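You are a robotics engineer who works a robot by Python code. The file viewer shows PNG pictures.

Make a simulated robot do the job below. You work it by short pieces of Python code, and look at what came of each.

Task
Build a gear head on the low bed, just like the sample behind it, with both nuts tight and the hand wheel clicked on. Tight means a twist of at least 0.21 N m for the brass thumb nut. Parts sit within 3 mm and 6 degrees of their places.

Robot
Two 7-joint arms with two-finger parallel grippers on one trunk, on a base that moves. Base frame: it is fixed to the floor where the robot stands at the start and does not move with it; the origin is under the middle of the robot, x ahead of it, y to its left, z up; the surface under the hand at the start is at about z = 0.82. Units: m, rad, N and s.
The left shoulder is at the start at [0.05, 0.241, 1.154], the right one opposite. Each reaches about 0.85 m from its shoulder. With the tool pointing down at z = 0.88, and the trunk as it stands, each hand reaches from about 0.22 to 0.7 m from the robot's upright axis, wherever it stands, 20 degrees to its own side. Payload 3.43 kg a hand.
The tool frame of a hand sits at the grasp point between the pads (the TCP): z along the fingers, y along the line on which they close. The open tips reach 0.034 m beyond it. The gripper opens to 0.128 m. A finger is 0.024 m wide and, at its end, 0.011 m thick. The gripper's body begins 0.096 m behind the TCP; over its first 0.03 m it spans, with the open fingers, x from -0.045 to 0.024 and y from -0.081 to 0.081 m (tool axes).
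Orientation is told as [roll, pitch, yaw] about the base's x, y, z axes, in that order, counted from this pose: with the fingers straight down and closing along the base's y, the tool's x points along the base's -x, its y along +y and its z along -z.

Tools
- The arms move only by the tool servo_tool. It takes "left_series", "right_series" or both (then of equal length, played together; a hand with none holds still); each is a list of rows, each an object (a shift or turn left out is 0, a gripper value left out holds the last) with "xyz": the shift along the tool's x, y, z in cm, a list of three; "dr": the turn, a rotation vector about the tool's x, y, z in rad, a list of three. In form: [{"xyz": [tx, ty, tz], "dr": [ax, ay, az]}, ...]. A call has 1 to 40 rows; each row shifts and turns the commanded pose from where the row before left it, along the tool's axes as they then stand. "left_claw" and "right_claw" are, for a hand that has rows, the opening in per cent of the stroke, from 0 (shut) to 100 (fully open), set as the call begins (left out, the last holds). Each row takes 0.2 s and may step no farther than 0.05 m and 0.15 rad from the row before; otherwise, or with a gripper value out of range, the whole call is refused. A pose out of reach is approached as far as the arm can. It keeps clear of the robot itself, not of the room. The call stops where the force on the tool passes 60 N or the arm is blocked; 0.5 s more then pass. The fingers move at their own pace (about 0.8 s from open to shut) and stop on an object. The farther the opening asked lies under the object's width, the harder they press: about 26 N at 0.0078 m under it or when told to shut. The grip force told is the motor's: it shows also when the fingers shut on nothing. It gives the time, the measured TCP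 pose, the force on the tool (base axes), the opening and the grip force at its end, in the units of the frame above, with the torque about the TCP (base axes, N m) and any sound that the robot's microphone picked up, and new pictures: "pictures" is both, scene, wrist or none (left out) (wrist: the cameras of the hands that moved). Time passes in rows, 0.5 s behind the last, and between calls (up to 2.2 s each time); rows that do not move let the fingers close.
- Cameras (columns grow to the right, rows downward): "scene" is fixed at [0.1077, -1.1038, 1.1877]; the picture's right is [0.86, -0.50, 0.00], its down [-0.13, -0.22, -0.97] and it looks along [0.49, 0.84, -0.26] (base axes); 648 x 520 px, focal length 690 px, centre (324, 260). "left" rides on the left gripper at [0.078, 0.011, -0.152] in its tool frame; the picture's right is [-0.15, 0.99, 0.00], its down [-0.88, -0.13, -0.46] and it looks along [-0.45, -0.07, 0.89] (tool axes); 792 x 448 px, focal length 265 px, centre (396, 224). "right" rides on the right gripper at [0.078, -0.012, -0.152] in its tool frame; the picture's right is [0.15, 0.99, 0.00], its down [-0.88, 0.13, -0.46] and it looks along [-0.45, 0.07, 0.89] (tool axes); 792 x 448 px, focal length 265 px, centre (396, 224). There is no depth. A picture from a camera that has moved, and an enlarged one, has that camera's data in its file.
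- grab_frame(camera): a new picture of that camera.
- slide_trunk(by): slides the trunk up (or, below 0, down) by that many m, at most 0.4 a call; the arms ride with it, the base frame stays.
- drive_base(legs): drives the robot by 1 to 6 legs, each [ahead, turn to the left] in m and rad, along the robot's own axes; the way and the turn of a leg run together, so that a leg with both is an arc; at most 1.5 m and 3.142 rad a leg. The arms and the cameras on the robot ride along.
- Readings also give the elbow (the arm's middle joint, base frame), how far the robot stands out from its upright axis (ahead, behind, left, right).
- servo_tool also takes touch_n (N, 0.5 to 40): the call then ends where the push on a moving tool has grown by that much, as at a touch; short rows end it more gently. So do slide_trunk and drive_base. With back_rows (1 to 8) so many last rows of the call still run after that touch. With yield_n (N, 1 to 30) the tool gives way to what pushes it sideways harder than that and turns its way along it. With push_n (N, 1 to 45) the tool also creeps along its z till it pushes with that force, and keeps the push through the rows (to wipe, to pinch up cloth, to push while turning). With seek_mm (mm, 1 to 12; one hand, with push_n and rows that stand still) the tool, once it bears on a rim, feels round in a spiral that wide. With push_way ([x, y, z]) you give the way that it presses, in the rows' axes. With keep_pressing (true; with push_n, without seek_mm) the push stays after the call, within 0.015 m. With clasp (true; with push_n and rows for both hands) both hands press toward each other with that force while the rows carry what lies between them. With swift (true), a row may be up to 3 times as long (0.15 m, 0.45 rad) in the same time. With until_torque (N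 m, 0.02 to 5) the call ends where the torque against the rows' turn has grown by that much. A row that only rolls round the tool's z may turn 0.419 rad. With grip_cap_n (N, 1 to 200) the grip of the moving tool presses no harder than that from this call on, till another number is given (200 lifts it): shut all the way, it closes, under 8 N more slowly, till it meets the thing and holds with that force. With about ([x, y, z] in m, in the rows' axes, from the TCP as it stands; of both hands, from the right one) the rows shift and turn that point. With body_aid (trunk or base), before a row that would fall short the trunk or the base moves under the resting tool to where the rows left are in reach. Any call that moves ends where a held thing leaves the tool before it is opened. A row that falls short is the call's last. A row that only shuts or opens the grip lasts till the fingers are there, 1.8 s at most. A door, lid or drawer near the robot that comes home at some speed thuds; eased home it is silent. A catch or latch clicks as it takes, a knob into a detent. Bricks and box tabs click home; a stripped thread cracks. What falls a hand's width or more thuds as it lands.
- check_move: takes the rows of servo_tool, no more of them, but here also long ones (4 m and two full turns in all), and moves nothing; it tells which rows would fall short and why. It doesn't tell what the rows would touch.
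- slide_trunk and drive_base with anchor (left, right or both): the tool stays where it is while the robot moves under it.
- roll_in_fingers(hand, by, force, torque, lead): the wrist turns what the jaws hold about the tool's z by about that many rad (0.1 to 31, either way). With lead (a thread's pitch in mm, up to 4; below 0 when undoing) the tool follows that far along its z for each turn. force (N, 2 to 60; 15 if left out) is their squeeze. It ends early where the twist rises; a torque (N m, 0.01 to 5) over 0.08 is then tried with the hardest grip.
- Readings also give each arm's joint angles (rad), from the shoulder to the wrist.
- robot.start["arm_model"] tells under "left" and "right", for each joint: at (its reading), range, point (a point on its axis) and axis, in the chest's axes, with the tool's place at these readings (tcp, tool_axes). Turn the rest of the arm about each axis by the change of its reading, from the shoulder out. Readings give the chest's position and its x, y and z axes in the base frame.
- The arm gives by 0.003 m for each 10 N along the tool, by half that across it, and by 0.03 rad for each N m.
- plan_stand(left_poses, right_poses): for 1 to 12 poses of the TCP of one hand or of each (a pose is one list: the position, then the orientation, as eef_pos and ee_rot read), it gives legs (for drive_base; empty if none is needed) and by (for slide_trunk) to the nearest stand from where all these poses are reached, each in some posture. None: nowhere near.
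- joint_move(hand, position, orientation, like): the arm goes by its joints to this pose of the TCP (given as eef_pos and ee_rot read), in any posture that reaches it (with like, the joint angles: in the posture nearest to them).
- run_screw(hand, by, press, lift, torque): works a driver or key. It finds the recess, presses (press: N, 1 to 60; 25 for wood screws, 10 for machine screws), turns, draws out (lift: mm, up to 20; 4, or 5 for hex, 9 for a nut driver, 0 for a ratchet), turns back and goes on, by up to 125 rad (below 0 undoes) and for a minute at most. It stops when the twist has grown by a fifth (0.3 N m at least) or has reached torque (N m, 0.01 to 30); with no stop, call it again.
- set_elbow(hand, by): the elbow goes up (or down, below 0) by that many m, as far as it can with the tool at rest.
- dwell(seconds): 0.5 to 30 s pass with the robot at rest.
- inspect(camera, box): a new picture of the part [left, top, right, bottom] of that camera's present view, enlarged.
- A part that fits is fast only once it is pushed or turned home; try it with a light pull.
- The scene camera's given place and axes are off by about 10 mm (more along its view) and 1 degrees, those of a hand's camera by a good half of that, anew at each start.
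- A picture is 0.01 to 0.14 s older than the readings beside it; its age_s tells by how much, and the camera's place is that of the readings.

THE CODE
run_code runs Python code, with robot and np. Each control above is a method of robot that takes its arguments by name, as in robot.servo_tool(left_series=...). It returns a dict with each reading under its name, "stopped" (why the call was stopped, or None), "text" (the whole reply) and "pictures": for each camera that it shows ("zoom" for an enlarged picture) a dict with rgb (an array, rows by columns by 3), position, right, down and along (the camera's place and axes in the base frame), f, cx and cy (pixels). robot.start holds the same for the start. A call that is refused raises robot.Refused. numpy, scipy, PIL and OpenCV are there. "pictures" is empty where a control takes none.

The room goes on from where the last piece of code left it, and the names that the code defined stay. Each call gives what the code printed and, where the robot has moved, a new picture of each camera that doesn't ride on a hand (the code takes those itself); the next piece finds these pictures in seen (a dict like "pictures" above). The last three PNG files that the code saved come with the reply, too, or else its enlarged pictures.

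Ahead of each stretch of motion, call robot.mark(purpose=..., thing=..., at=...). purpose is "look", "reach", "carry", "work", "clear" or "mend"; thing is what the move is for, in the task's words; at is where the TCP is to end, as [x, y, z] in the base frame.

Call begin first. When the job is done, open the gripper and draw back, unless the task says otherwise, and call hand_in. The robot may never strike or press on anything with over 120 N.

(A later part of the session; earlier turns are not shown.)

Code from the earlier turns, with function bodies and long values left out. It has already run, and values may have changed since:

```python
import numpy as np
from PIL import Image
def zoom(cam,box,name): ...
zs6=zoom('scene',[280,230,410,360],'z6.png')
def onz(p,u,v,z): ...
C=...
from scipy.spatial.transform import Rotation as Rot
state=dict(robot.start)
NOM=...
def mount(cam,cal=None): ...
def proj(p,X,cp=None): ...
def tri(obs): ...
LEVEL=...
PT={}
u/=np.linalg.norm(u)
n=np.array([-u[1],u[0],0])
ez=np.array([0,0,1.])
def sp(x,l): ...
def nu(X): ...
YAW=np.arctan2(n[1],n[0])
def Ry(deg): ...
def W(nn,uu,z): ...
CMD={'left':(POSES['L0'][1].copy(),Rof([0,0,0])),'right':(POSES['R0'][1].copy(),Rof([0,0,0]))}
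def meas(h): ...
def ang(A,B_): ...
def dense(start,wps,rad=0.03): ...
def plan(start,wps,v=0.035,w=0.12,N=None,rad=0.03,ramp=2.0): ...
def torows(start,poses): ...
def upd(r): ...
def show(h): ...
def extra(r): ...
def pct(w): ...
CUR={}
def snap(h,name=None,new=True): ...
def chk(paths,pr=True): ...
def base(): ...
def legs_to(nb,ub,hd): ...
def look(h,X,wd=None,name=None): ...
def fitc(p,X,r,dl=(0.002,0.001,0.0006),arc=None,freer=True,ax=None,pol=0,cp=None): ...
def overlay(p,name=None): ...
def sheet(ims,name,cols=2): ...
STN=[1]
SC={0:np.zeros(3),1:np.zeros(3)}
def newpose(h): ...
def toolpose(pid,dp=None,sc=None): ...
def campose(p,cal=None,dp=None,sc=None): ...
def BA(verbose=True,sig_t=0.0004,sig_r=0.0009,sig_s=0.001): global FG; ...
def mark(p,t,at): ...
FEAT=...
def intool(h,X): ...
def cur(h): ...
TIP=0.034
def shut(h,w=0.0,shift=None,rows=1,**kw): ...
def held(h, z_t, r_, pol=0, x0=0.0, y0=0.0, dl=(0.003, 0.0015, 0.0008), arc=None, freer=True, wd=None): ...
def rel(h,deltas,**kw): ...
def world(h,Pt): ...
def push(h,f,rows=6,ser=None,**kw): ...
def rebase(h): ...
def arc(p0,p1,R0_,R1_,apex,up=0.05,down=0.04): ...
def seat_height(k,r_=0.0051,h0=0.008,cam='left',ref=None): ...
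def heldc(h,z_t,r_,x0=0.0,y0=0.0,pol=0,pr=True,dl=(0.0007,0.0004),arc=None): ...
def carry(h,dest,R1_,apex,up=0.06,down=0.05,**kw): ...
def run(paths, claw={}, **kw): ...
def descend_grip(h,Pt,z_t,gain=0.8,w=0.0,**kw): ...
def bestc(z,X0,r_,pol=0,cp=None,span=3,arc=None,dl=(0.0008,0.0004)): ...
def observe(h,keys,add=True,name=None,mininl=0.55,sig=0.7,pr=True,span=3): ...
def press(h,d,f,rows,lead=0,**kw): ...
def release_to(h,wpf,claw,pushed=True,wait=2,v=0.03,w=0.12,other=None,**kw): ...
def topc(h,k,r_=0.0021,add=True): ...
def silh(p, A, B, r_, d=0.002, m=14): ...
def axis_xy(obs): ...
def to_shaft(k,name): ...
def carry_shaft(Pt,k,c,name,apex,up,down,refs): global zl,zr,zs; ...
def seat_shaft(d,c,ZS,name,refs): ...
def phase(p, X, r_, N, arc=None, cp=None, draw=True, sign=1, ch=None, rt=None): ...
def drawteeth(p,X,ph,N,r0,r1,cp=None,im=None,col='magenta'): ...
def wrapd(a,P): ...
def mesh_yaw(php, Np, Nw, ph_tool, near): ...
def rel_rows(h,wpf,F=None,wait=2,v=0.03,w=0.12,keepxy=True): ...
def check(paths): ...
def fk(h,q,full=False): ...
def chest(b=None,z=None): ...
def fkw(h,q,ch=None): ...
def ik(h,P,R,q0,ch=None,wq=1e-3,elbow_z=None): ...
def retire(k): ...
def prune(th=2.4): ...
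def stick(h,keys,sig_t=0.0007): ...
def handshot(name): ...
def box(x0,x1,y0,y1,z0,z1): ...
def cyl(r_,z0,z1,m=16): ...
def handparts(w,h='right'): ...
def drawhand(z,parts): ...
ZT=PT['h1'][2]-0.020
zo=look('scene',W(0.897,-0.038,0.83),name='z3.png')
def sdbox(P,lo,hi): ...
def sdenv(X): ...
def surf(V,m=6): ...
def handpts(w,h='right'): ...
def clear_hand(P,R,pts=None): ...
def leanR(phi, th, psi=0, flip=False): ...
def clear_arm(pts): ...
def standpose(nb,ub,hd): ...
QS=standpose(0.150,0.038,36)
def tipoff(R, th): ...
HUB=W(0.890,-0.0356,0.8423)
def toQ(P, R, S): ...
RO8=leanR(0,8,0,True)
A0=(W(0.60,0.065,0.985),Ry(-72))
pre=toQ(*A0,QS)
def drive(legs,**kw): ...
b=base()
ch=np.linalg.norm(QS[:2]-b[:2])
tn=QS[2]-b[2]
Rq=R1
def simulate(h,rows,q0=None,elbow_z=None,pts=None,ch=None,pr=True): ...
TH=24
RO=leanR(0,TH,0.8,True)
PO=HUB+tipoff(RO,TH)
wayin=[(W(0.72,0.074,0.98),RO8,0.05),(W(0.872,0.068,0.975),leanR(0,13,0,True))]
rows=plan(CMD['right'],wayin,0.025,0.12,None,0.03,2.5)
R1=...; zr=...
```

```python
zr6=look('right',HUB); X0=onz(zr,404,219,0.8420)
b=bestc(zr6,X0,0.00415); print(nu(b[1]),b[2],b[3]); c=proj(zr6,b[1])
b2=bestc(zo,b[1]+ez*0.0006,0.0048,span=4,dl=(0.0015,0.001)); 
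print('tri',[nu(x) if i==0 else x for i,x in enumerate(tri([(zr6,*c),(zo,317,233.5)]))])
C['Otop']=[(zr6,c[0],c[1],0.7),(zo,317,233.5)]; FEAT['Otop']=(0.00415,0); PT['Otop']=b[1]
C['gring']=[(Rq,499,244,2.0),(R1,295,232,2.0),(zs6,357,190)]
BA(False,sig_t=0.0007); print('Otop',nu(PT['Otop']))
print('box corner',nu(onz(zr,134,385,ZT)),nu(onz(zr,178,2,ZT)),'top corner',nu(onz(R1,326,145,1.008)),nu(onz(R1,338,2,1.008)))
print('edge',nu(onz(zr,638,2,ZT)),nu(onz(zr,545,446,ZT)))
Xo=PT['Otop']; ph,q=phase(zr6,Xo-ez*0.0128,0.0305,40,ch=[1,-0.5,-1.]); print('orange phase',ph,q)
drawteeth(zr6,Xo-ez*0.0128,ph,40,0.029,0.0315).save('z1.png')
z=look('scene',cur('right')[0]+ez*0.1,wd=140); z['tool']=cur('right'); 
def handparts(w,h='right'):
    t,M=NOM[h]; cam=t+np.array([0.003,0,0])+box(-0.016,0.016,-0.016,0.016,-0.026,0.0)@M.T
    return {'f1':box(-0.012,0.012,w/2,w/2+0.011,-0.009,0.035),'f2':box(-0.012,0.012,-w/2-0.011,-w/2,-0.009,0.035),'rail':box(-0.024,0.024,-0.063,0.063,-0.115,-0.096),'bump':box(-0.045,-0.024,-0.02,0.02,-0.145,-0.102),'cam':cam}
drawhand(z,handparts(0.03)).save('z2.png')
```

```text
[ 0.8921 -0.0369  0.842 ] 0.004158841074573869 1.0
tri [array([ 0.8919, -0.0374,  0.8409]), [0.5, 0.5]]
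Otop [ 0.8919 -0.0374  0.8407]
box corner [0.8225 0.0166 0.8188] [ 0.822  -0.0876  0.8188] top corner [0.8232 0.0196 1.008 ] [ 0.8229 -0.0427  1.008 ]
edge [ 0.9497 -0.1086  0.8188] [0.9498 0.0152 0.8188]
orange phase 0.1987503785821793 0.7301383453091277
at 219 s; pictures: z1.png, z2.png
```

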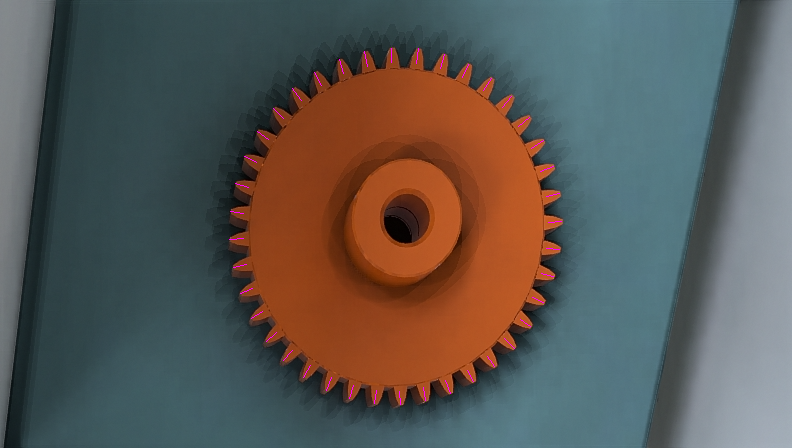

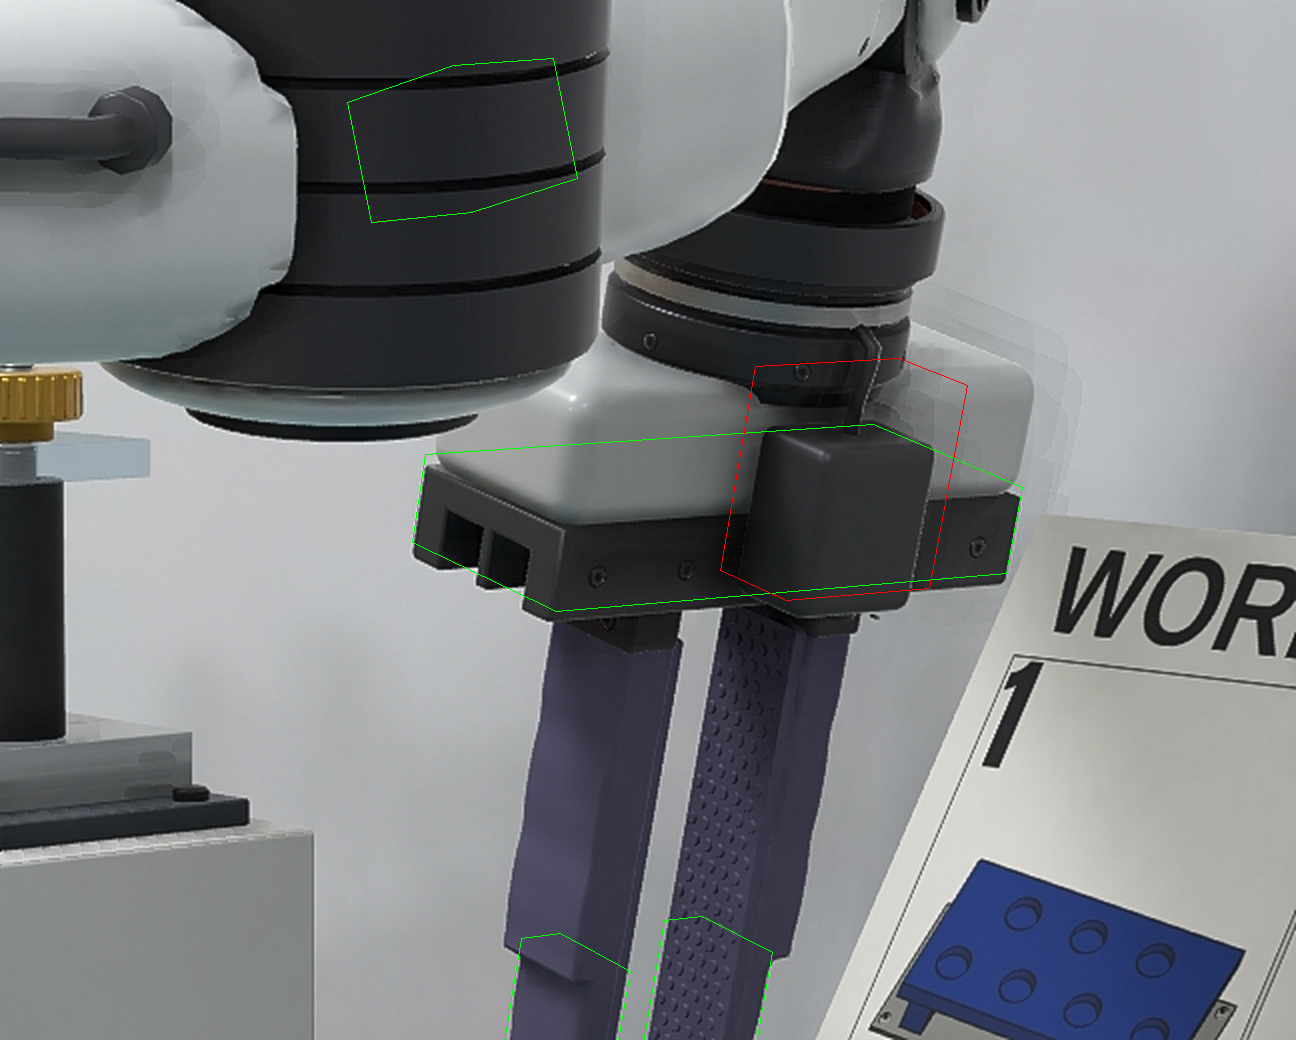

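```python
HUB=PT['Otop']+ez*0.0006
PO=HUB+tipoff(RO,TH)+ez*0.001; print(nu(PO))
rebase('right')
rows=plan(CMD['right'],[(W(0.8935,0.035,0.955),leanR(0,20,0.5,True),0.03),(PO+ez*0.05+u*0.012,RO,0.025),(PO+ez*0.016,RO)],0.012,0.12,None,0.03,1.5)
simulate('right',rows,elbow_z=1.16)
if check({'right':rows}):
    r=run({'right':rows},touch_n=10); print(state['right_elbow'],state['right_joint angles'],state['chest position'])
    print(stick('right',['Otop'])); R1=snap('right','z1.png',new=False); zr=look('right',HUB,name='z2.png'); zs=look('scene',W(0.89,0.0,0.92),wd=180,name='z3.png')
    print((PO-cur('right')[0])@np.array([n,u,ez]).T*1000)
```

```text
[ 0.8925 -0.0302  0.8682]
{'box': (10, 12), 'sbed': (21, 10), 'sample': (29, 10), 'wall': (7, 9), 'sheet': (39, 0), 'arm_sample': (56, 13), 'arm_wall': (24, 9), 'arm_sheet': (50, 9)} ik 0.0 [ 1.64  0.56 -2.16  0.56 -0.66  1.17 -1.19]
14 rows: every row is in reach
right t 224.9 pos [0.8828 0.1292 0.8838] rot [-0.018, 0.422, -1.456] err [-1.1  1.7 -0.4] [2.7 4.  6.9] F [0.5, 0.0, 0.1] T [-0.01, 0.03, 0.01] w 0.03 g 0.2 stop None
  >> right joints allow a turn about the tool's z of: [4.014, -1.92] | stops so far: 1
[0.6434, -0.1255, 1.1179] [1.426, 0.581, -1.382, 0.525, -1.34, 1.337, -1.112] [0.1465, -0.0288, 1.1528]
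(['Otop'], array([-0.3, -0.6, -0. , -0. ,  0. ,  0. ]))
[  1.2507   1.2105 -15.6013]
at 225 s; pictures: scene, z1.png, z2.png, z3.png
```

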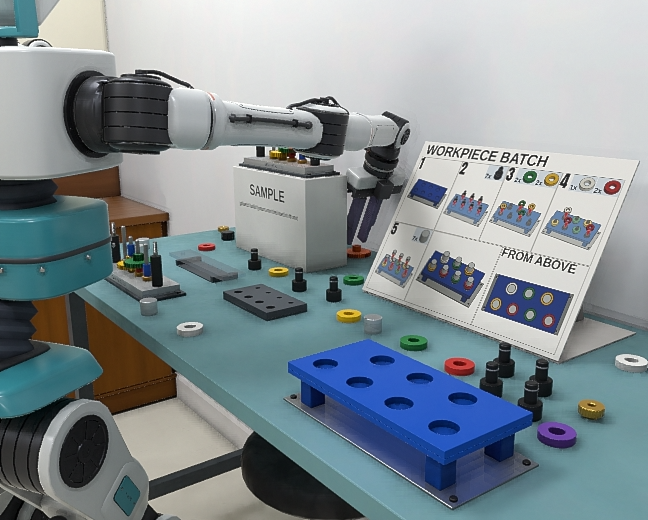

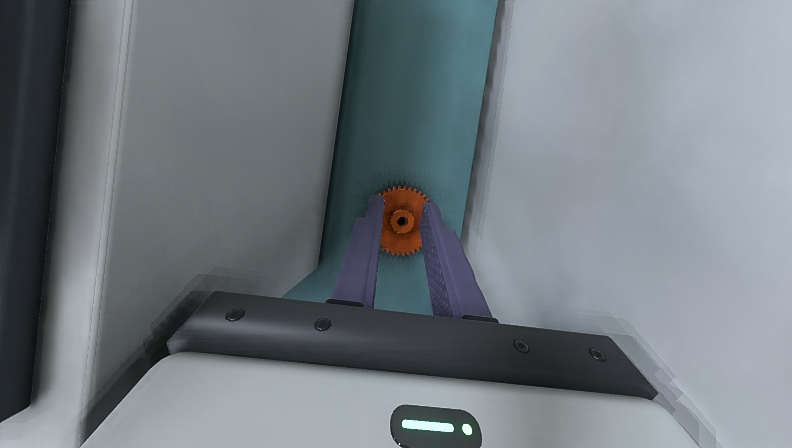

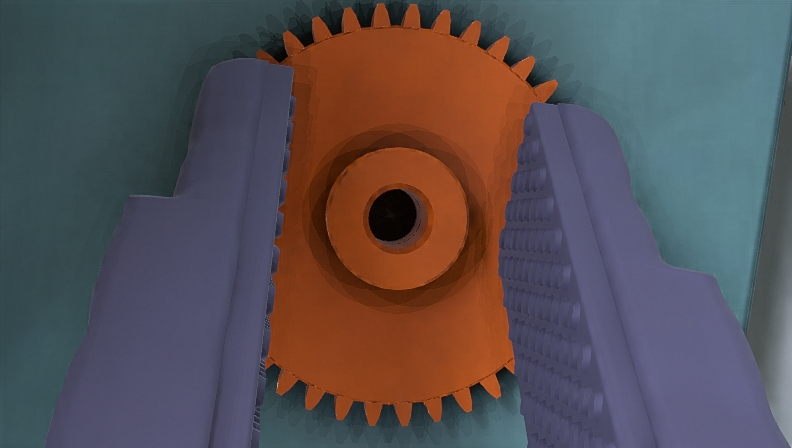

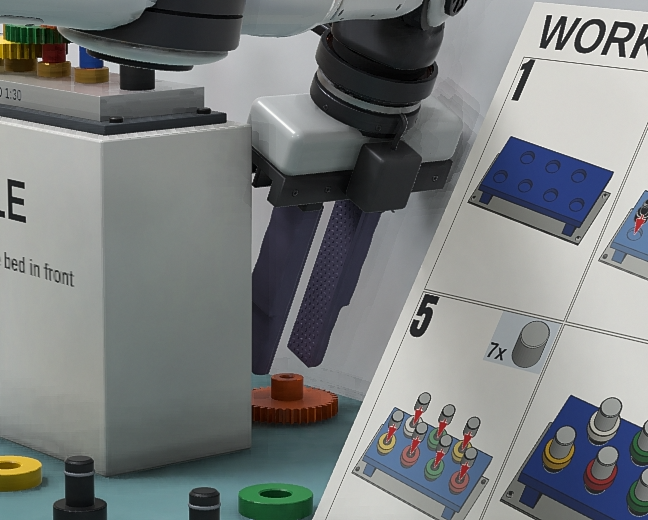

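```python
retire('Otop')
d=PO-cur('right')[0]; dl=d*[0.8,0.8,0]
r=rel('right',[dl+ez*d[2]*0.3,dl+ez*d[2]],v=0.005,ramp=1,rad=0.002,touch_n=5)
if not state['stopped']:
    C['Otop']=C.pop('Otop_'); print(stick('right',['Otop'])); retire('Otop')
    t0_,R0g=cur('right'); Ot=intool('right',PT['Otop']); print('hub in tool',Ot*1000)
    if abs(Ot[1])<0.002:
        r=shut('right',0.0)
        snap('right'); zr=look('right',HUB,name='z2.png'); zs=look('scene',W(0.89,-0.02,0.85),name='z3.png')
```

```text
right t 226.3 pos [0.8847 0.1269 0.8676] rot [-0.018, 0.422, -1.458] err [ 1.1 -0.8 -0.6] [2.7 4.  4.9] F [0.2, 0.0, -0.1] T [-0.02, 0.01, -0.02] w 0.03 g 0.0 stop None
  >> right joints allow a turn about the tool's z of: [4.189, -1.745] | stops so far: 1
(['Otop'], array([-0.1,  0.6, -0. ,  0. ,  0. , -0. ]))
hub in tool [-4.018  -0.428  27.8508]
right t 227.1 pos [0.8847 0.127  0.8674] rot [-0.018, 0.422, -1.458] err [ 1.1 -0.7 -0.8] [2.7 4.  4.9] F [0.5, -0.2, -0.7] T [-0.01, 0.01, -0.05] w 0.0187 g 26.3 stop None
  >> right joints allow a turn about the tool's z of: [4.189, -1.745] | stops so far: 1
at 227 s; pictures: scene, z2.png, z3.png
```

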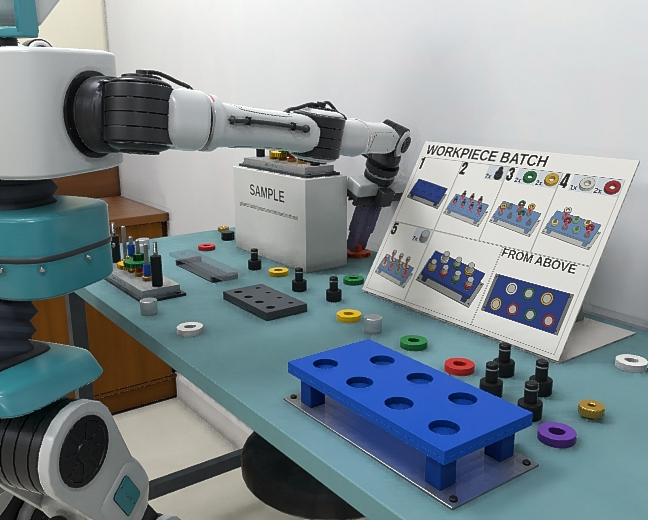

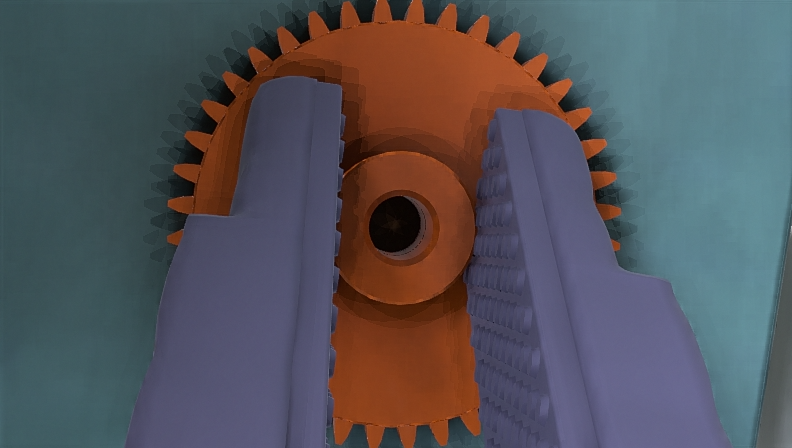

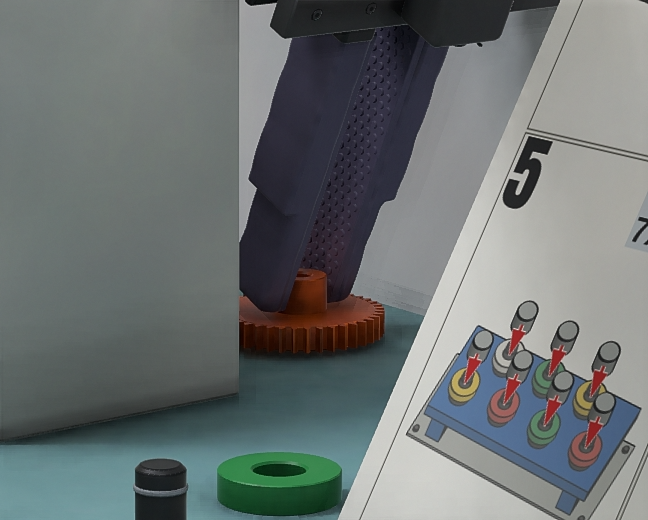

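```python
t,R=cur('right'); ax=R.T@ez; ax[1]=0; ax/=np.linalg.norm(ax); THA=np.degrees(np.arctan2(ax[0],-ax[2])); print(THA)
e1=np.array([-ax[2],0,ax[0]]); e2=np.cross(ax,e1)
X,rr,inl=fitc(zr,Ot,0.00415,dl=(0.001,0.0005),ax=(e1,e2),cp=mount('right')); print(X*1000,rr,inl); Oh=X
Xw=t+R@Oh; ph0,q=phase(zr,Xw-ez*0.0128,0.0305,40,ch=[1,-0.5,-1.],arc=[(45,150)]); az0=np.degrees(np.arctan2(R[1,0],R[0,0])); print('orange',ph0,q,az0)
im1=drawteeth(zr,Xw-ez*0.0128,ph0,40,0.029,0.0315)
snap('left'); observe('left',['sLt','redring'],pr=False,span=4); BA(False,sig_t=0.0007)
zy=look('left',PT['h3']+ez*0.035)
if zy is not None:
    phg,q=phase(zy,PT['h3']+ez*0.030,0.0275,36,ch=[-1,1,-0.5],arc=[(150,215)]); print('green wheel',phg,q)
    im=drawteeth(zy,PT['h3']+ez*0.0428,phg+5,12,0.008,0.0105); im=drawteeth(zy,PT['h3']+ez*0.030,phg,36,0.026,0.0285,im=im); sheet([im1,im],'z1.png')
else: im1.save('z1.png')
zs=look('scene',PT['h3']+ez*0.035)
im=drawteeth(zs,PT['h3']+ez*0.0428,6.8,12,0.008,0.0105); im=drawteeth(zs,PT['h3']+ez*0.030,1.8,36,0.026,0.0285,im=im); im.crop((200,180,450,340)).resize((1250,800),Image.LANCZOS).save('z2.png')
```

```text
24.182287549046247
[-4.0844 -0.455  27.821 ] 0.0037422408107542168 0.7333333333333333
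orange -0.5767931861898173 0.6929731744567152 96.46275346992599
green wheel 1.430239837510988 0.7266616298901664
at 227 s; pictures: z1.png, z2.png
```

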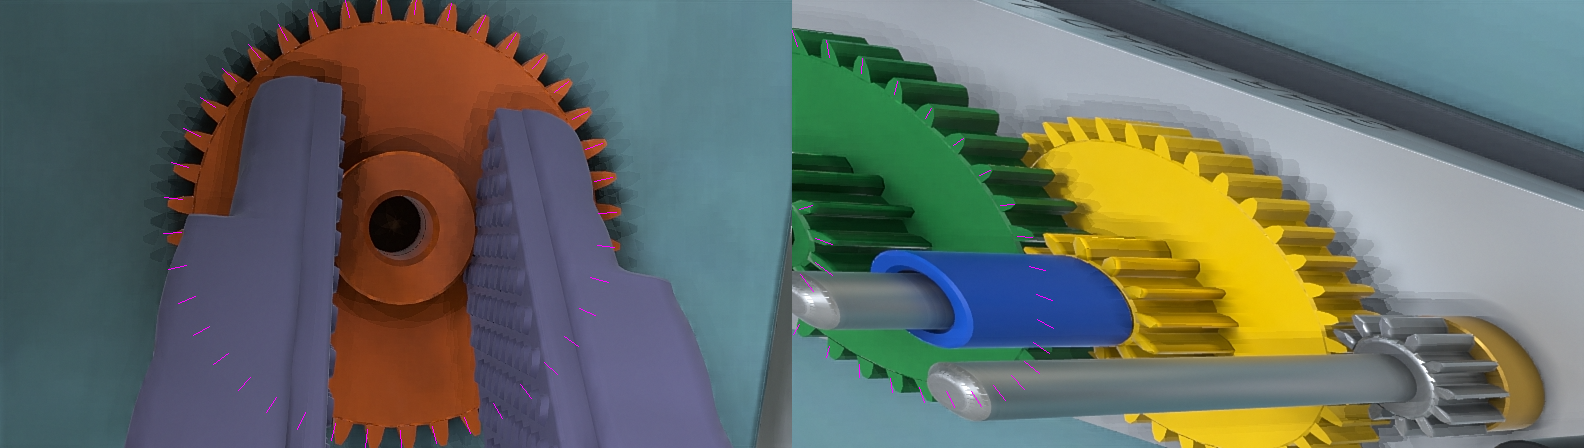

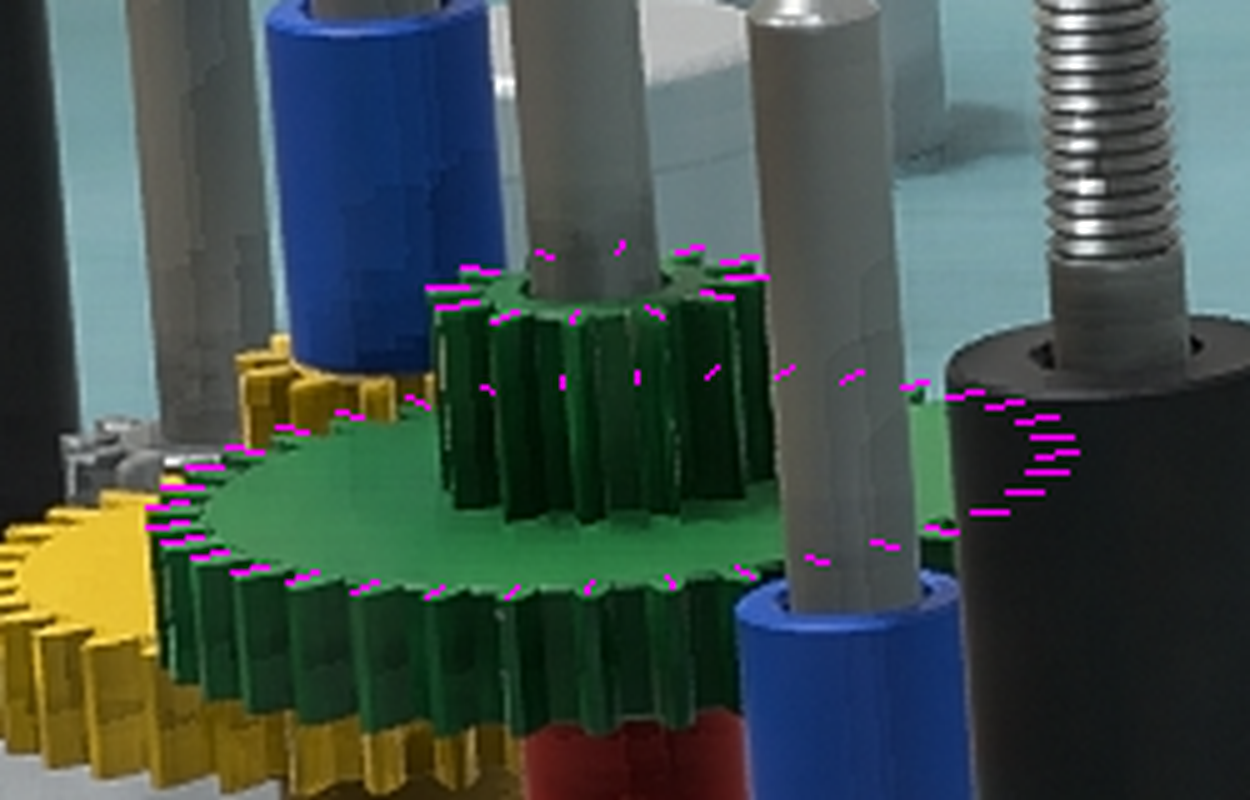

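```python
def heldO():
    z=look('right',world('right',Oh)); z['ov']=[]
    X,rr,inl=fitc(z,np.r_[Oh[0],0,Oh[2]]+ax*0.0006,0.0099,dl=(0.001,0.0005),ax=(e1,e2),cp=mount('right'),arc=[(-50,50),(130,230)]); print('hub',X*1000,rr,inl)
    X2,rr,inl=fitc(z,X,0.0048,dl=(0.0004,0.0003),ax=(e1,e2),cp=mount('right')); print('chamfer',X2*1000,rr,inl)
    return (X+X2)/2,z
Otp,z=heldO(); overlay(z,'z1.png')
Xw=t+R@Otp; ph0,q=phase(zr,Xw-ez*0.0134,0.0305,40,ch=[1,-0.5,-1.],arc=[(45,150)]); print('orange',ph0,q)
al=np.degrees(YAW)-90; want=al+180-wrapd(6.5-al,30)*12/40+4.5
yb=-8+wrapd(az0+want-ph0-180-np.degrees(YAW)+8,9); print('yaw',yb)
RPL=Ry(yb)@Rot.from_euler('y',THA,degrees=True).as_matrix(); print(RPL@ax)
Ob=Otp-ax*0.0235
gear=np.array([Otp-ax*dz_+0.0315*(np.cos(a)*e1+np.sin(a)*e2) for a in np.arange(24)*np.pi/12 for dz_ in (0.0135,0.0235)])
PTS=np.r_[handpts(0.02),gear]
rebase('right'); p0,Rc=CMD['right']
dest=PT['t4']+ez*0.02-RPL@Ob
way=[(p0+ez*0.055+u*0.008,Rc,0.03),(W(0.8935,0.05,0.965),leanR(0,19,0.5,True),0.04),(W(0.865,0.082,0.99),leanR(0,12,0,True),0.04),(W(0.66,0.082,0.995),leanR(0,10,0,True),0.06),(dest+ez*0.02+n*0.04,RPL,0.04),(dest,RPL)]
rows1=plan(CMD['right'],way[:3]+[(W(0.80,0.082,0.992),leanR(0,11,0,True))],0.016,0.1,None,0.03,1.5)
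rows=plan(CMD['right'],way,0.022,0.11,None,0.03,3.0)
print(len(rows)); simulate('right',rows,elbow_z=1.15,pts=PTS); check({'right':rows})
print(min((P+R_@gear.T.copy().T.T).min() if False else (P+gear@R_.T)[:,2].min() for P,R_ in rows[-10:]))
```

```text
hub [-3.9853 -0.07   27.2078] 0.010027647489800706 0.8676470588235294
chamfer [-3.9984  0.0356 27.2019] 0.005006245873282095 0.9666666666666667
orange 0.19324869013776907 0.7062788586813157
yaw -7.298197902437174
[-0. -0.  1.]
37
{'box': (11, 0), 'sbed': (22, 3), 'sample': (30, 2), 'wall': (7, 3), 'sheet': (32, 9), 'arm_sample': (57, 0), 'arm_wall': (23, 3), 'arm_sheet': (49, 1)} ik 0.0 [ 1.55  0.67 -1.41  2.09 -1.16  1.48 -1.  ]
37 rows: every row is in reach
0.9269431071187404
at 227 s; pictures: scene, z1.png
```

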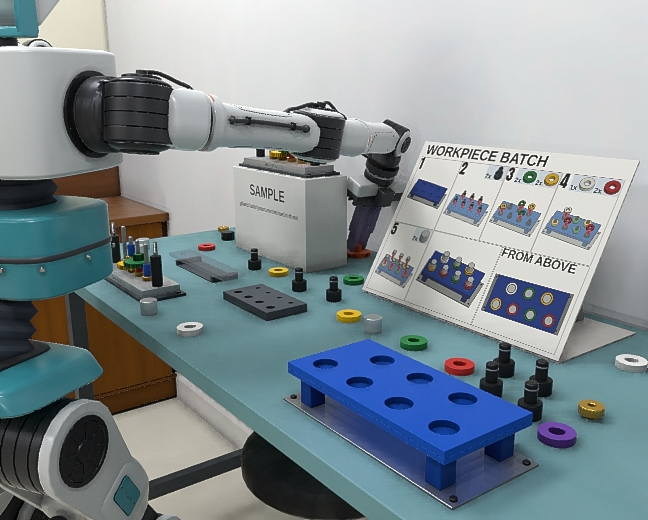

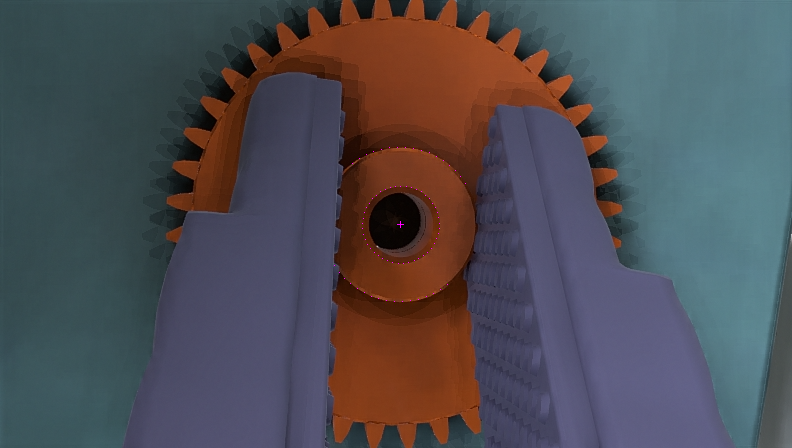

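```python
def plan2(start,wps,vfun,w=0.12,rad=0.03,ramp=2.0):
    pts,par,sl=dense(start,wps,rad); Rr=sl(par); dist=np.linalg.norm(np.diff(pts,axis=0),axis=1); s=np.cumsum(dist)
    ds=np.maximum(dist/np.array([vfun(a,s[-1]-a) for a in s]),(Rr[:-1].inv()*Rr[1:]).magnitude()/w)+1e-9
    T=np.r_[0,np.cumsum(ds)]; N=int(np.ceil(T[-1]+ramp)); k=np.arange(N)+0.5
    sp_=np.minimum(1,np.minimum(k/ramp,(N-k)/ramp)); tt=np.cumsum(sp_)/sp_.sum()*T[-1]
    return [(np.array([np.interp(t,T,pts[:,j]) for j in range(3)]),sl(np.interp(t,T,par)).as_matrix()) for t in tt]
rows=plan2(CMD['right'],way,lambda a,b:np.interp(a,[0.1,0.3],[0.013,0.033]),0.125,ramp=2.0); print(len(rows))
mark('carry','orange gear',PT['c4']+ez*0.0235-RPL@Ob)
if len(rows)<=40 and check({'right':rows}):
    r=run({'right':rows}); print(state['right_joint angles'],state['right_elbow'])
    print(stick('right',['sLt','sRt'])); Oh=Otp-ax*0.0006
    Otp2,z=heldO(); print('delta',(PT['t4']-world('right',Otp2-ax*0.0235))*1000)
    zs=look('scene',PT['t4']+ez*0.01); Xw=world('right',Otp2)
    o1=silh(zs,Xw-ez*0.022,Xw-ez*0.015,0.0313); o2=silh(zs,PT['t4']-ez*0.02,PT['t4']-ez*0.004,0.004); print('scene wheel',o1[2]*1000,'shaft',o2[2]*1000,o2[0])
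    overlay(z,'z1.png'); overlay(zs,'z2.png'); R1=snap('right','z3.png',new=False)
```

```text
35
35 rows: every row is in reach
right t 234.6 pos [0.42   0.1118 0.9805] rot [0.004, 0.428, -0.017] err [0.3 0.1 3.6] [ 3.7  5.9 -0.8] F [0.5, 0.4, -1.0] T [-0.02, -0.03, 0.01] w 0.0187 g 25.7 stop None
  >> right joints allow a turn about the tool's z of: [4.887, -2.094] | stops so far: 1
[1.578, 0.681, -1.414, 2.077, -1.124, 1.48, -1.016] [0.6496, -0.1539, 1.1503]
(['sLt', 'sRt'], array([ 0.4, -0.1, -0.2, -0. , -0. , -0.1]))
hub [-4.228   0.066  27.0988] 0.0098560528280759 0.7794117647058824
chamfer [-4.056   0.0268 27.176 ] 0.00500792150571988 1.0
delta [ -0.6156  -0.2863 -23.4871]
scene wheel 0.42500000000000004 shaft 0.7999999999999999 [-0.9676  0.2525  0.    ]
at 235 s; pictures: scene, z1.png, z2.png, z3.png
```

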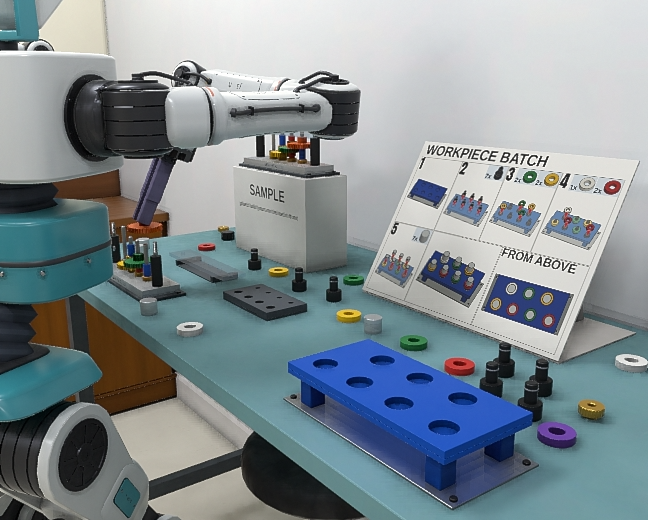

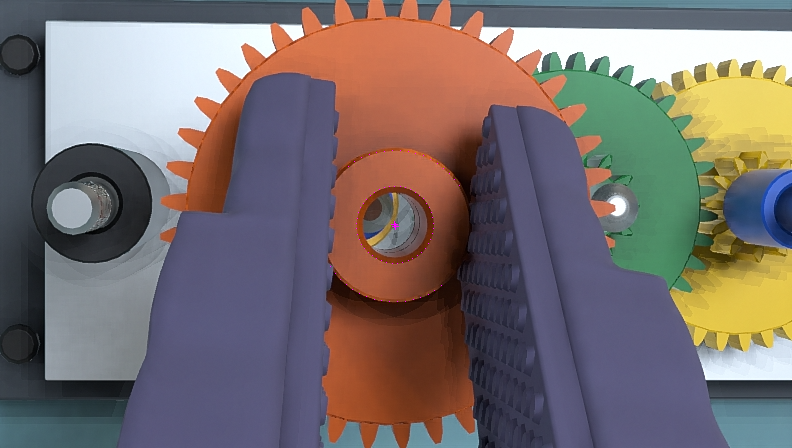

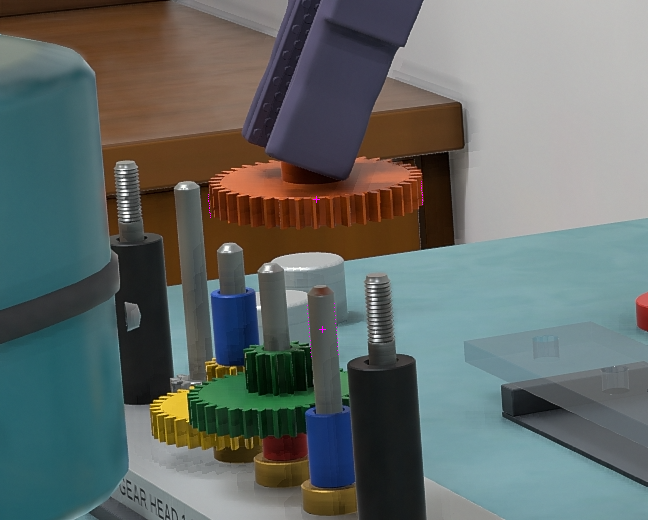

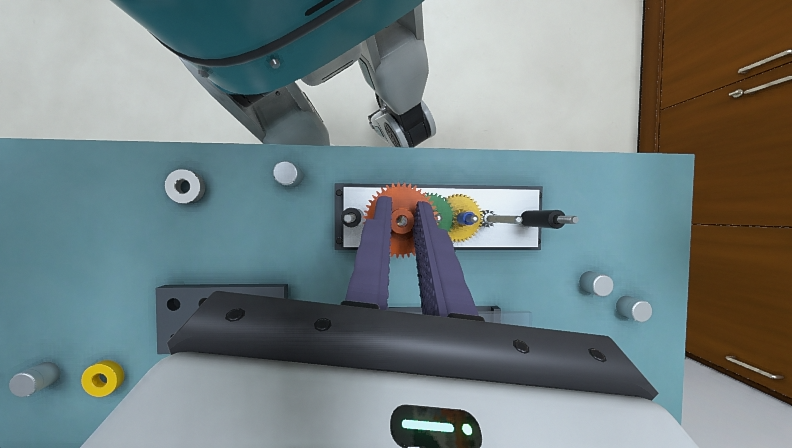

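```python
Ob=Otp2-ax*0.0235
mark('work','orange gear',PT['c4']+ez*0.0235-RPL@Ob)
dz=PT['h4'][2]+0.0315-world('right',Ob)[2]; print(dz)
r=rel('right',[[-0.0008,-0.0002,-0.006],[-0.0008,-0.0002,dz-0.003]],v=0.005,ramp=1,rad=0.003,touch_n=7)
print(stick('right',['sLt','sRt']))
print('left to go',(PT['h4']+ez*0.0315-world('right',Ob))*1000)
zr=look('right',(PT['c3']+PT['c4'])/2+ez*0.035,name='z1.png'); zs=look('scene',PT['c4']+ez*0.04,name='z3.png')
```

```text
-0.06008276373803412
right t 238.3 pos [0.4182 0.1104 0.9176] rot [0.002, 0.428, -0.017] err [-1.4 -1.1  0.3] [1.9 5.9 0. ] F [0.5, 0.9, 0.3] T [0.02, 0.0, -0.02] w 0.0187 g 26.1 stop stopped in row 14 (right hand): the force on the tool changed by as much as was asked; the commanded pose now lies on the row's line, as far along as the tool got
  >> right joints allow a turn about the tool's z of: [4.712, -1.92] | stops so far: 1 | stopped in row 14 (right hand): the force on the tool changed by as much as was asked; the commanded pose now lies on the row's line, as far along as the tool got
(['sLt', 'sRt'], array([ 0.4,  0.2,  0.6,  0.2,  0. , -1. ]))
left to go [0.2218 1.0549 2.2223]
at 238 s; pictures: scene, z1.png, z3.png
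```

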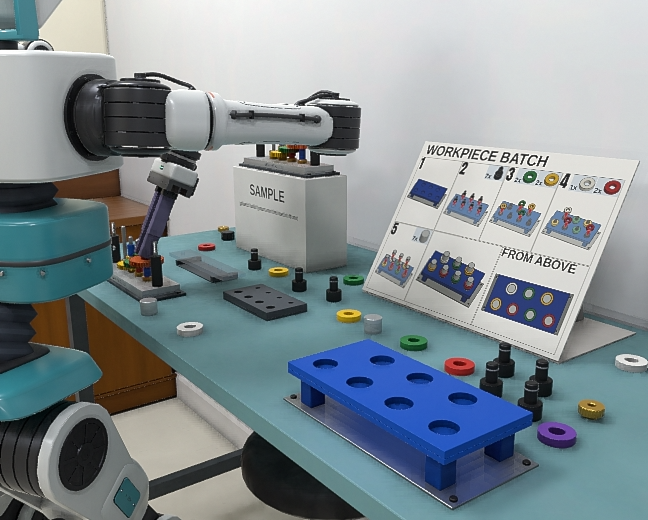

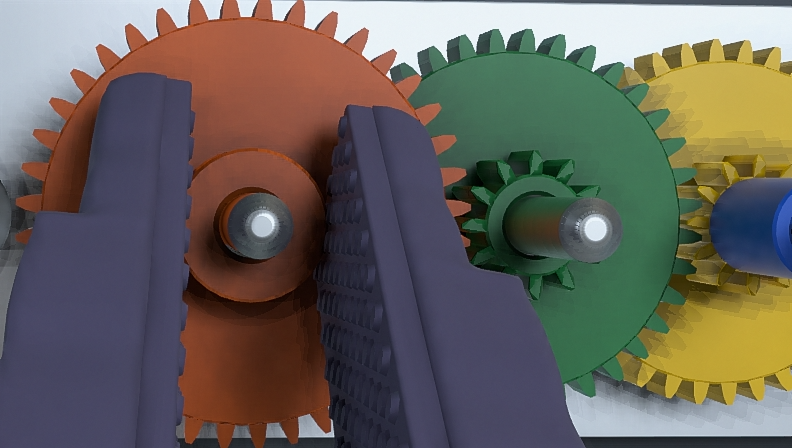

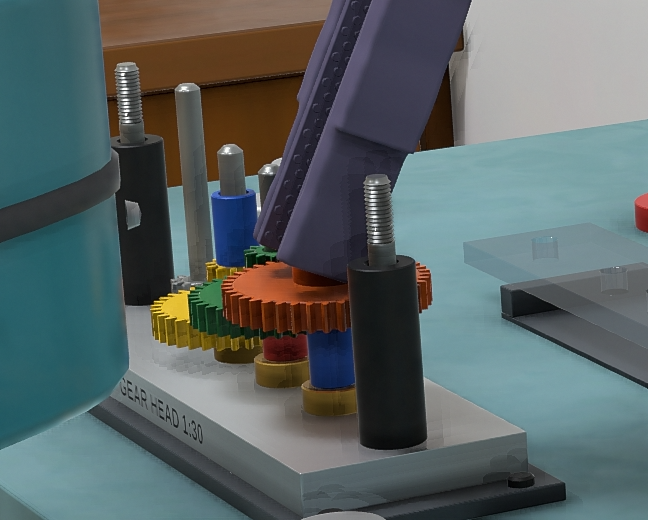

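```python
CMD['right']=(np.r_[CMD['right'][0][:2],cur('right')[0][2]],CMD['right'][1])
RN=Ry(-75); hv=PT['nutR']+ez*(TIP+0.014)
st,rows=rel_rows('right',lambda p,R:[(p+ez*0.06,R,0.02),(W(0.57,0.25,0.99),Ry(-40),0.12),(hv+ez*0.08,RN,0.06),(hv,RN)],v=0.035)
simulate('right',rows,elbow_z=1.15)
if check({'right':rows}):
    mark('reach','right brass thumb nut',PT['nutR']+ez*0.025)
    r=run({'right':rows},{'right':0.040-0.012})
    print(state['right_joint angles'],state['right_elbow'])
    R1=snap('right','z1.png'); zr=look('right',PT['nutR'],name='z2.png'); zs=look('scene',PT['c3']+ez*0.03,name='z3.png')
```

```text
{} ik 0.0 [ 1.51  1.92 -1.73  0.67 -1.38  1.45 -2.5 ]
33 rows: every row is in reach
right t 245.7 pos [ 0.7083 -0.6417  0.8796] rot [-0.007, 0.003, -1.199] err [-0.6  0.3 -1.9] [0.3 7.6 0.5] F [1.3, 0.8, -0.5] T [-0.04, 0.01, -0.01] w 0.0276 g 0.1 stop None
  >> right joints allow a turn about the tool's z of: [5.411, -0.524] | stops so far: 1
[1.576, 1.906, -1.749, 0.651, -1.438, 1.471, -2.508] [0.4669, -0.4655, 1.1451]
at 246 s; pictures: scene, z1.png, z2.png, z3.png
```

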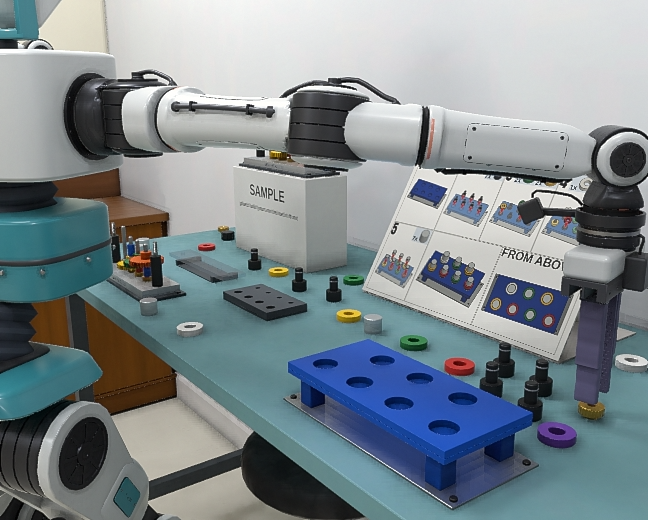

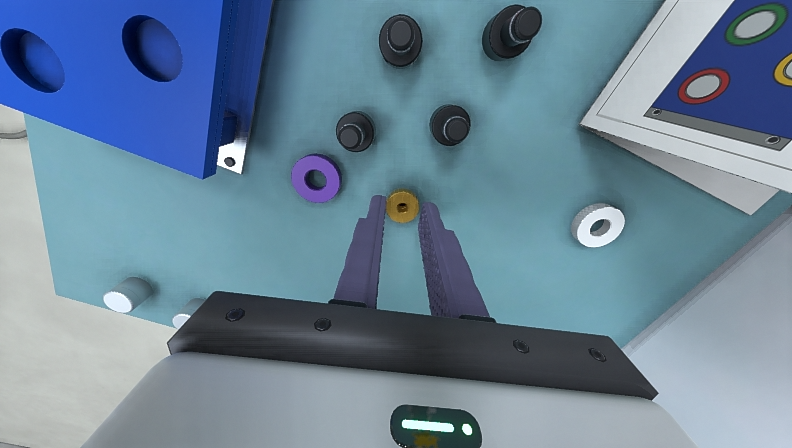

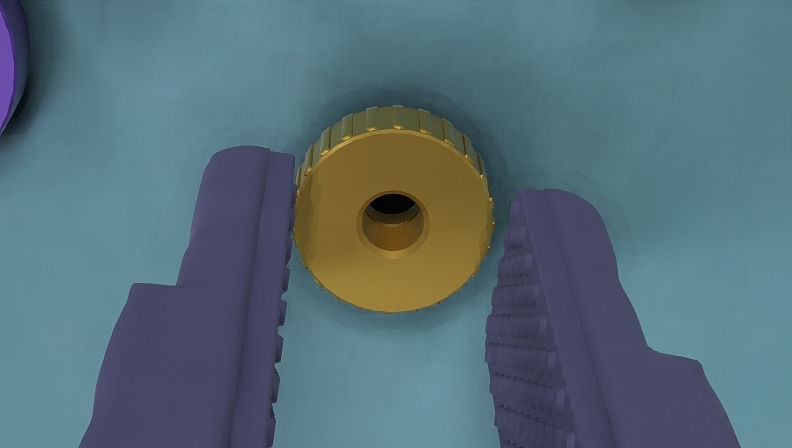

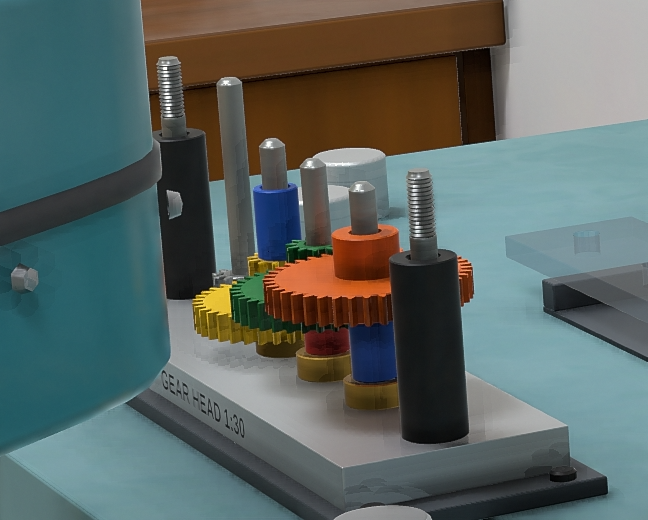

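```python
b=bestc(zr,PT['nutR'],0.0051,span=3); print(b[1]-PT['nutR'],b[2],b[3]); c=proj(zr,b[1]); C['nutR'].append((zr,c[0],c[1],0.7))
zs=look('scene',PT['nutR']); b2=bestc(zs,b[1],0.0051,span=2,dl=(0.001,0.0005)); print(b2[1]-b[1],b2[2],b2[3]); c=proj(zs,b2[1]); C['nutR'].append((zs,c[0],c[1],1.0))
FEAT['purple']=(0.0085,0,0.001); observe('right',['purple']); BA(False,sig_t=0.0007); Pt=intool('right',PT['nutR']); print(Pt*1000,PT['nutR']); overlay(zs,'z1.png')
retire('nutR')
for g in LEVEL:
    if 'nutR' in g: g.append('nutR_')
t,R=cur('right'); dl=R@np.array([Pt[0]*0.8,Pt[1]*0.8,0]); rebase('right'); p0,Rc=CMD['right']
rows=[(p0+dl*0.5-ez*0.001,Rc),(p0+dl-ez*0.003,Rc)]; rows+=plan(rows[-1],[(p0+dl-ez*(Pt[2]-0.0245),Rc)],0.005,0.12,None,0.03,1)
r=run({'right':rows},{'right':0.040},touch_n=6)
if not r['stopped']:
    r=shut('right',0.0); stick('right',['purple']); zt=intool('right',PT['nutR'])[2]; XnR,zz=heldc('right',zt,0.0051); overlay(zz,'z2.png'); look('scene',PT['nutR'],name='z3.png')
```

```text
[-0.0018  0.0019  0.    ] 0.005054732551387338 0.6555555555555556
[-0.0018  0.0002  0.    ] 0.005116331777366159 0.5777777777777777
right purple [-0.26 -0.52  0.  ] r 8.52 inl 0.98 
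[ 1.9653 -0.2359 45.6319] [ 0.707  -0.6398  0.8335]
right t 247.4 pos [ 0.7083 -0.6412  0.8594] rot [-0.007, 0.003, -1.199] err [ 0.8 -1.   1.4] [0.3 7.6 0.5] F [-0.4, 0.5, 0.0] T [-0.01, 0.0, -0.02] w 0.0397 g 0.0 stop None
  >> right joints allow a turn about the tool's z of: [5.585, -0.349] | stops so far: 1
right t 248.2 pos [ 0.71   -0.6408  0.8596] rot [-0.007, 0.003, -1.199] err [ 2.5 -0.6  1.6] [0.3 7.6 0.5] F [-0.6, 0.2, -0.9] T [0.01, -0.02, -0.01] w 0.0266 g 26.2 stop None
  >> right joints allow a turn about the tool's z of: [5.585, -0.349] | stops so far: 1
held [-2.1   0.05 26.21] r 5.0 inl 0.74
at 248 s; pictures: scene, z1.png, z2.png, z3.png
```

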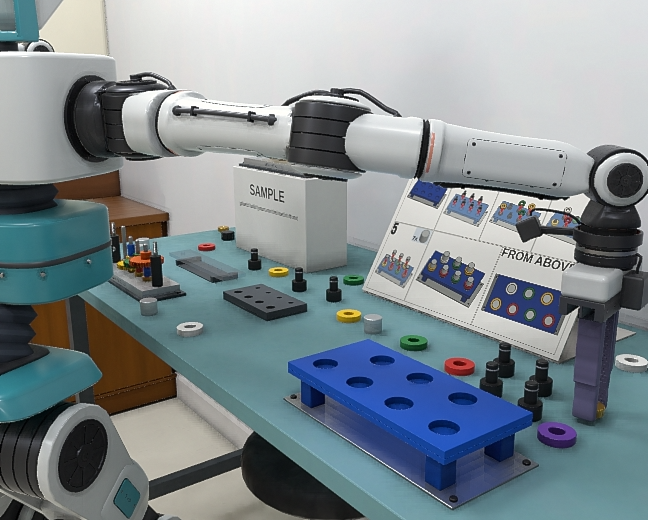

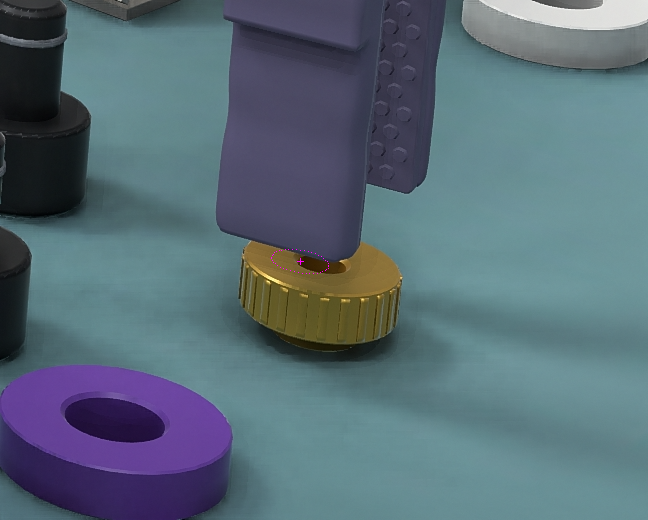

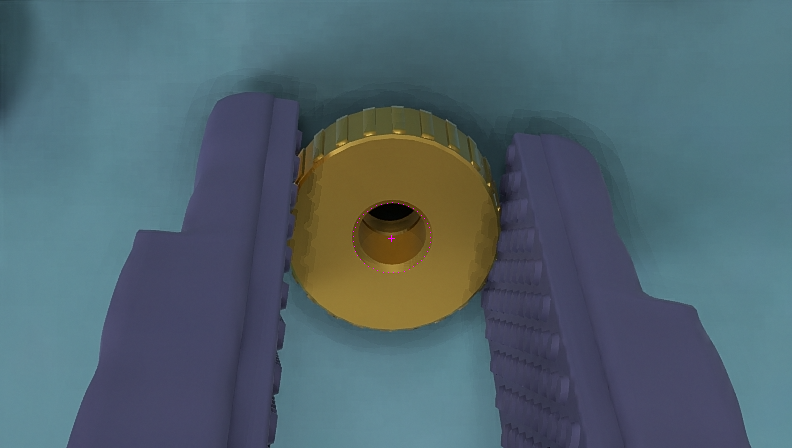

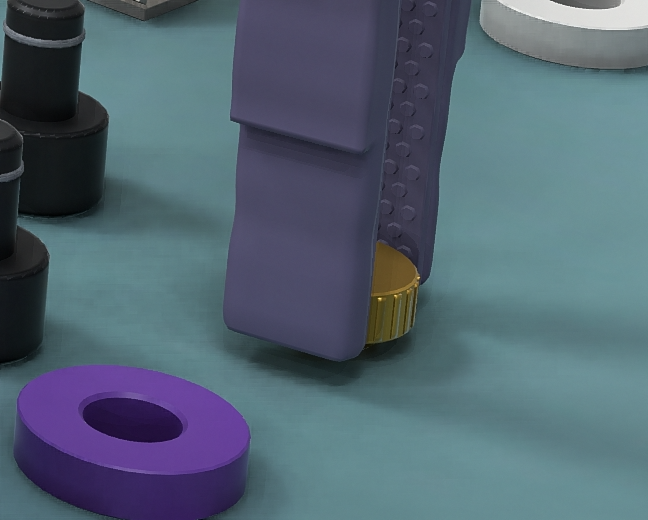

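```python
C['nutR_']=C['nutR_'][:2]; BA(False,sig_t=0.0007)
def inrobot(x,y,z,b=None):
    b=base() if b is None else b; return np.array([b[0],b[1],0])+Rot.from_rotvec([0,0,b[2]]).as_matrix()@np.array([x,y,z])
rebase('right'); p0,Rc=CMD['right']
hd=np.degrees(base()[2]-YAW)
TR=inrobot(0.38,-0.27,1.02); RT=Ry(hd-60)
rows=plan(CMD['right'],[(p0+ez*0.09,Rc,0.05),(TR,RT)],0.033,0.12,None,0.03,2.5)
mark('carry','right brass thumb nut',PT['sRt']+ez*0.025)
if check({'right':rows}):
    r=run({'right':rows}); print(state['right_joint angles'],nu(TR))
    R1=snap('right','z1.png'); L1=snap('left',new=False)
    zl=zoom('left',[100,0,400,170],'z2.png'); zl['pose']=CUR['left']
    zs=zoom('scene',[0,330,330,520],'z3.png'); zs['pose']='S'
```

```text
25 rows: every row is in reach
right t 253.6 pos [0.6122 0.0086 1.0214] rot [-0.003, 0.008, -0.349] err [-2.6  1.1  1.4] [-0.1  8.5  3.2] F [-0.4, 0.4, -0.2] T [0.01, 0.0, 0.01] w 0.0266 g 25.8 stop None
  >> right joints allow a turn about the tool's z of: [4.014, -1.92] | stops so far: 1
[1.587, 1.068, -1.225, 2.063, -1.381, 1.88, -1.068] [0.6119 0.0598 1.02  ]
at 254 s; pictures: scene, z1.png, z2.png, z3.png
```

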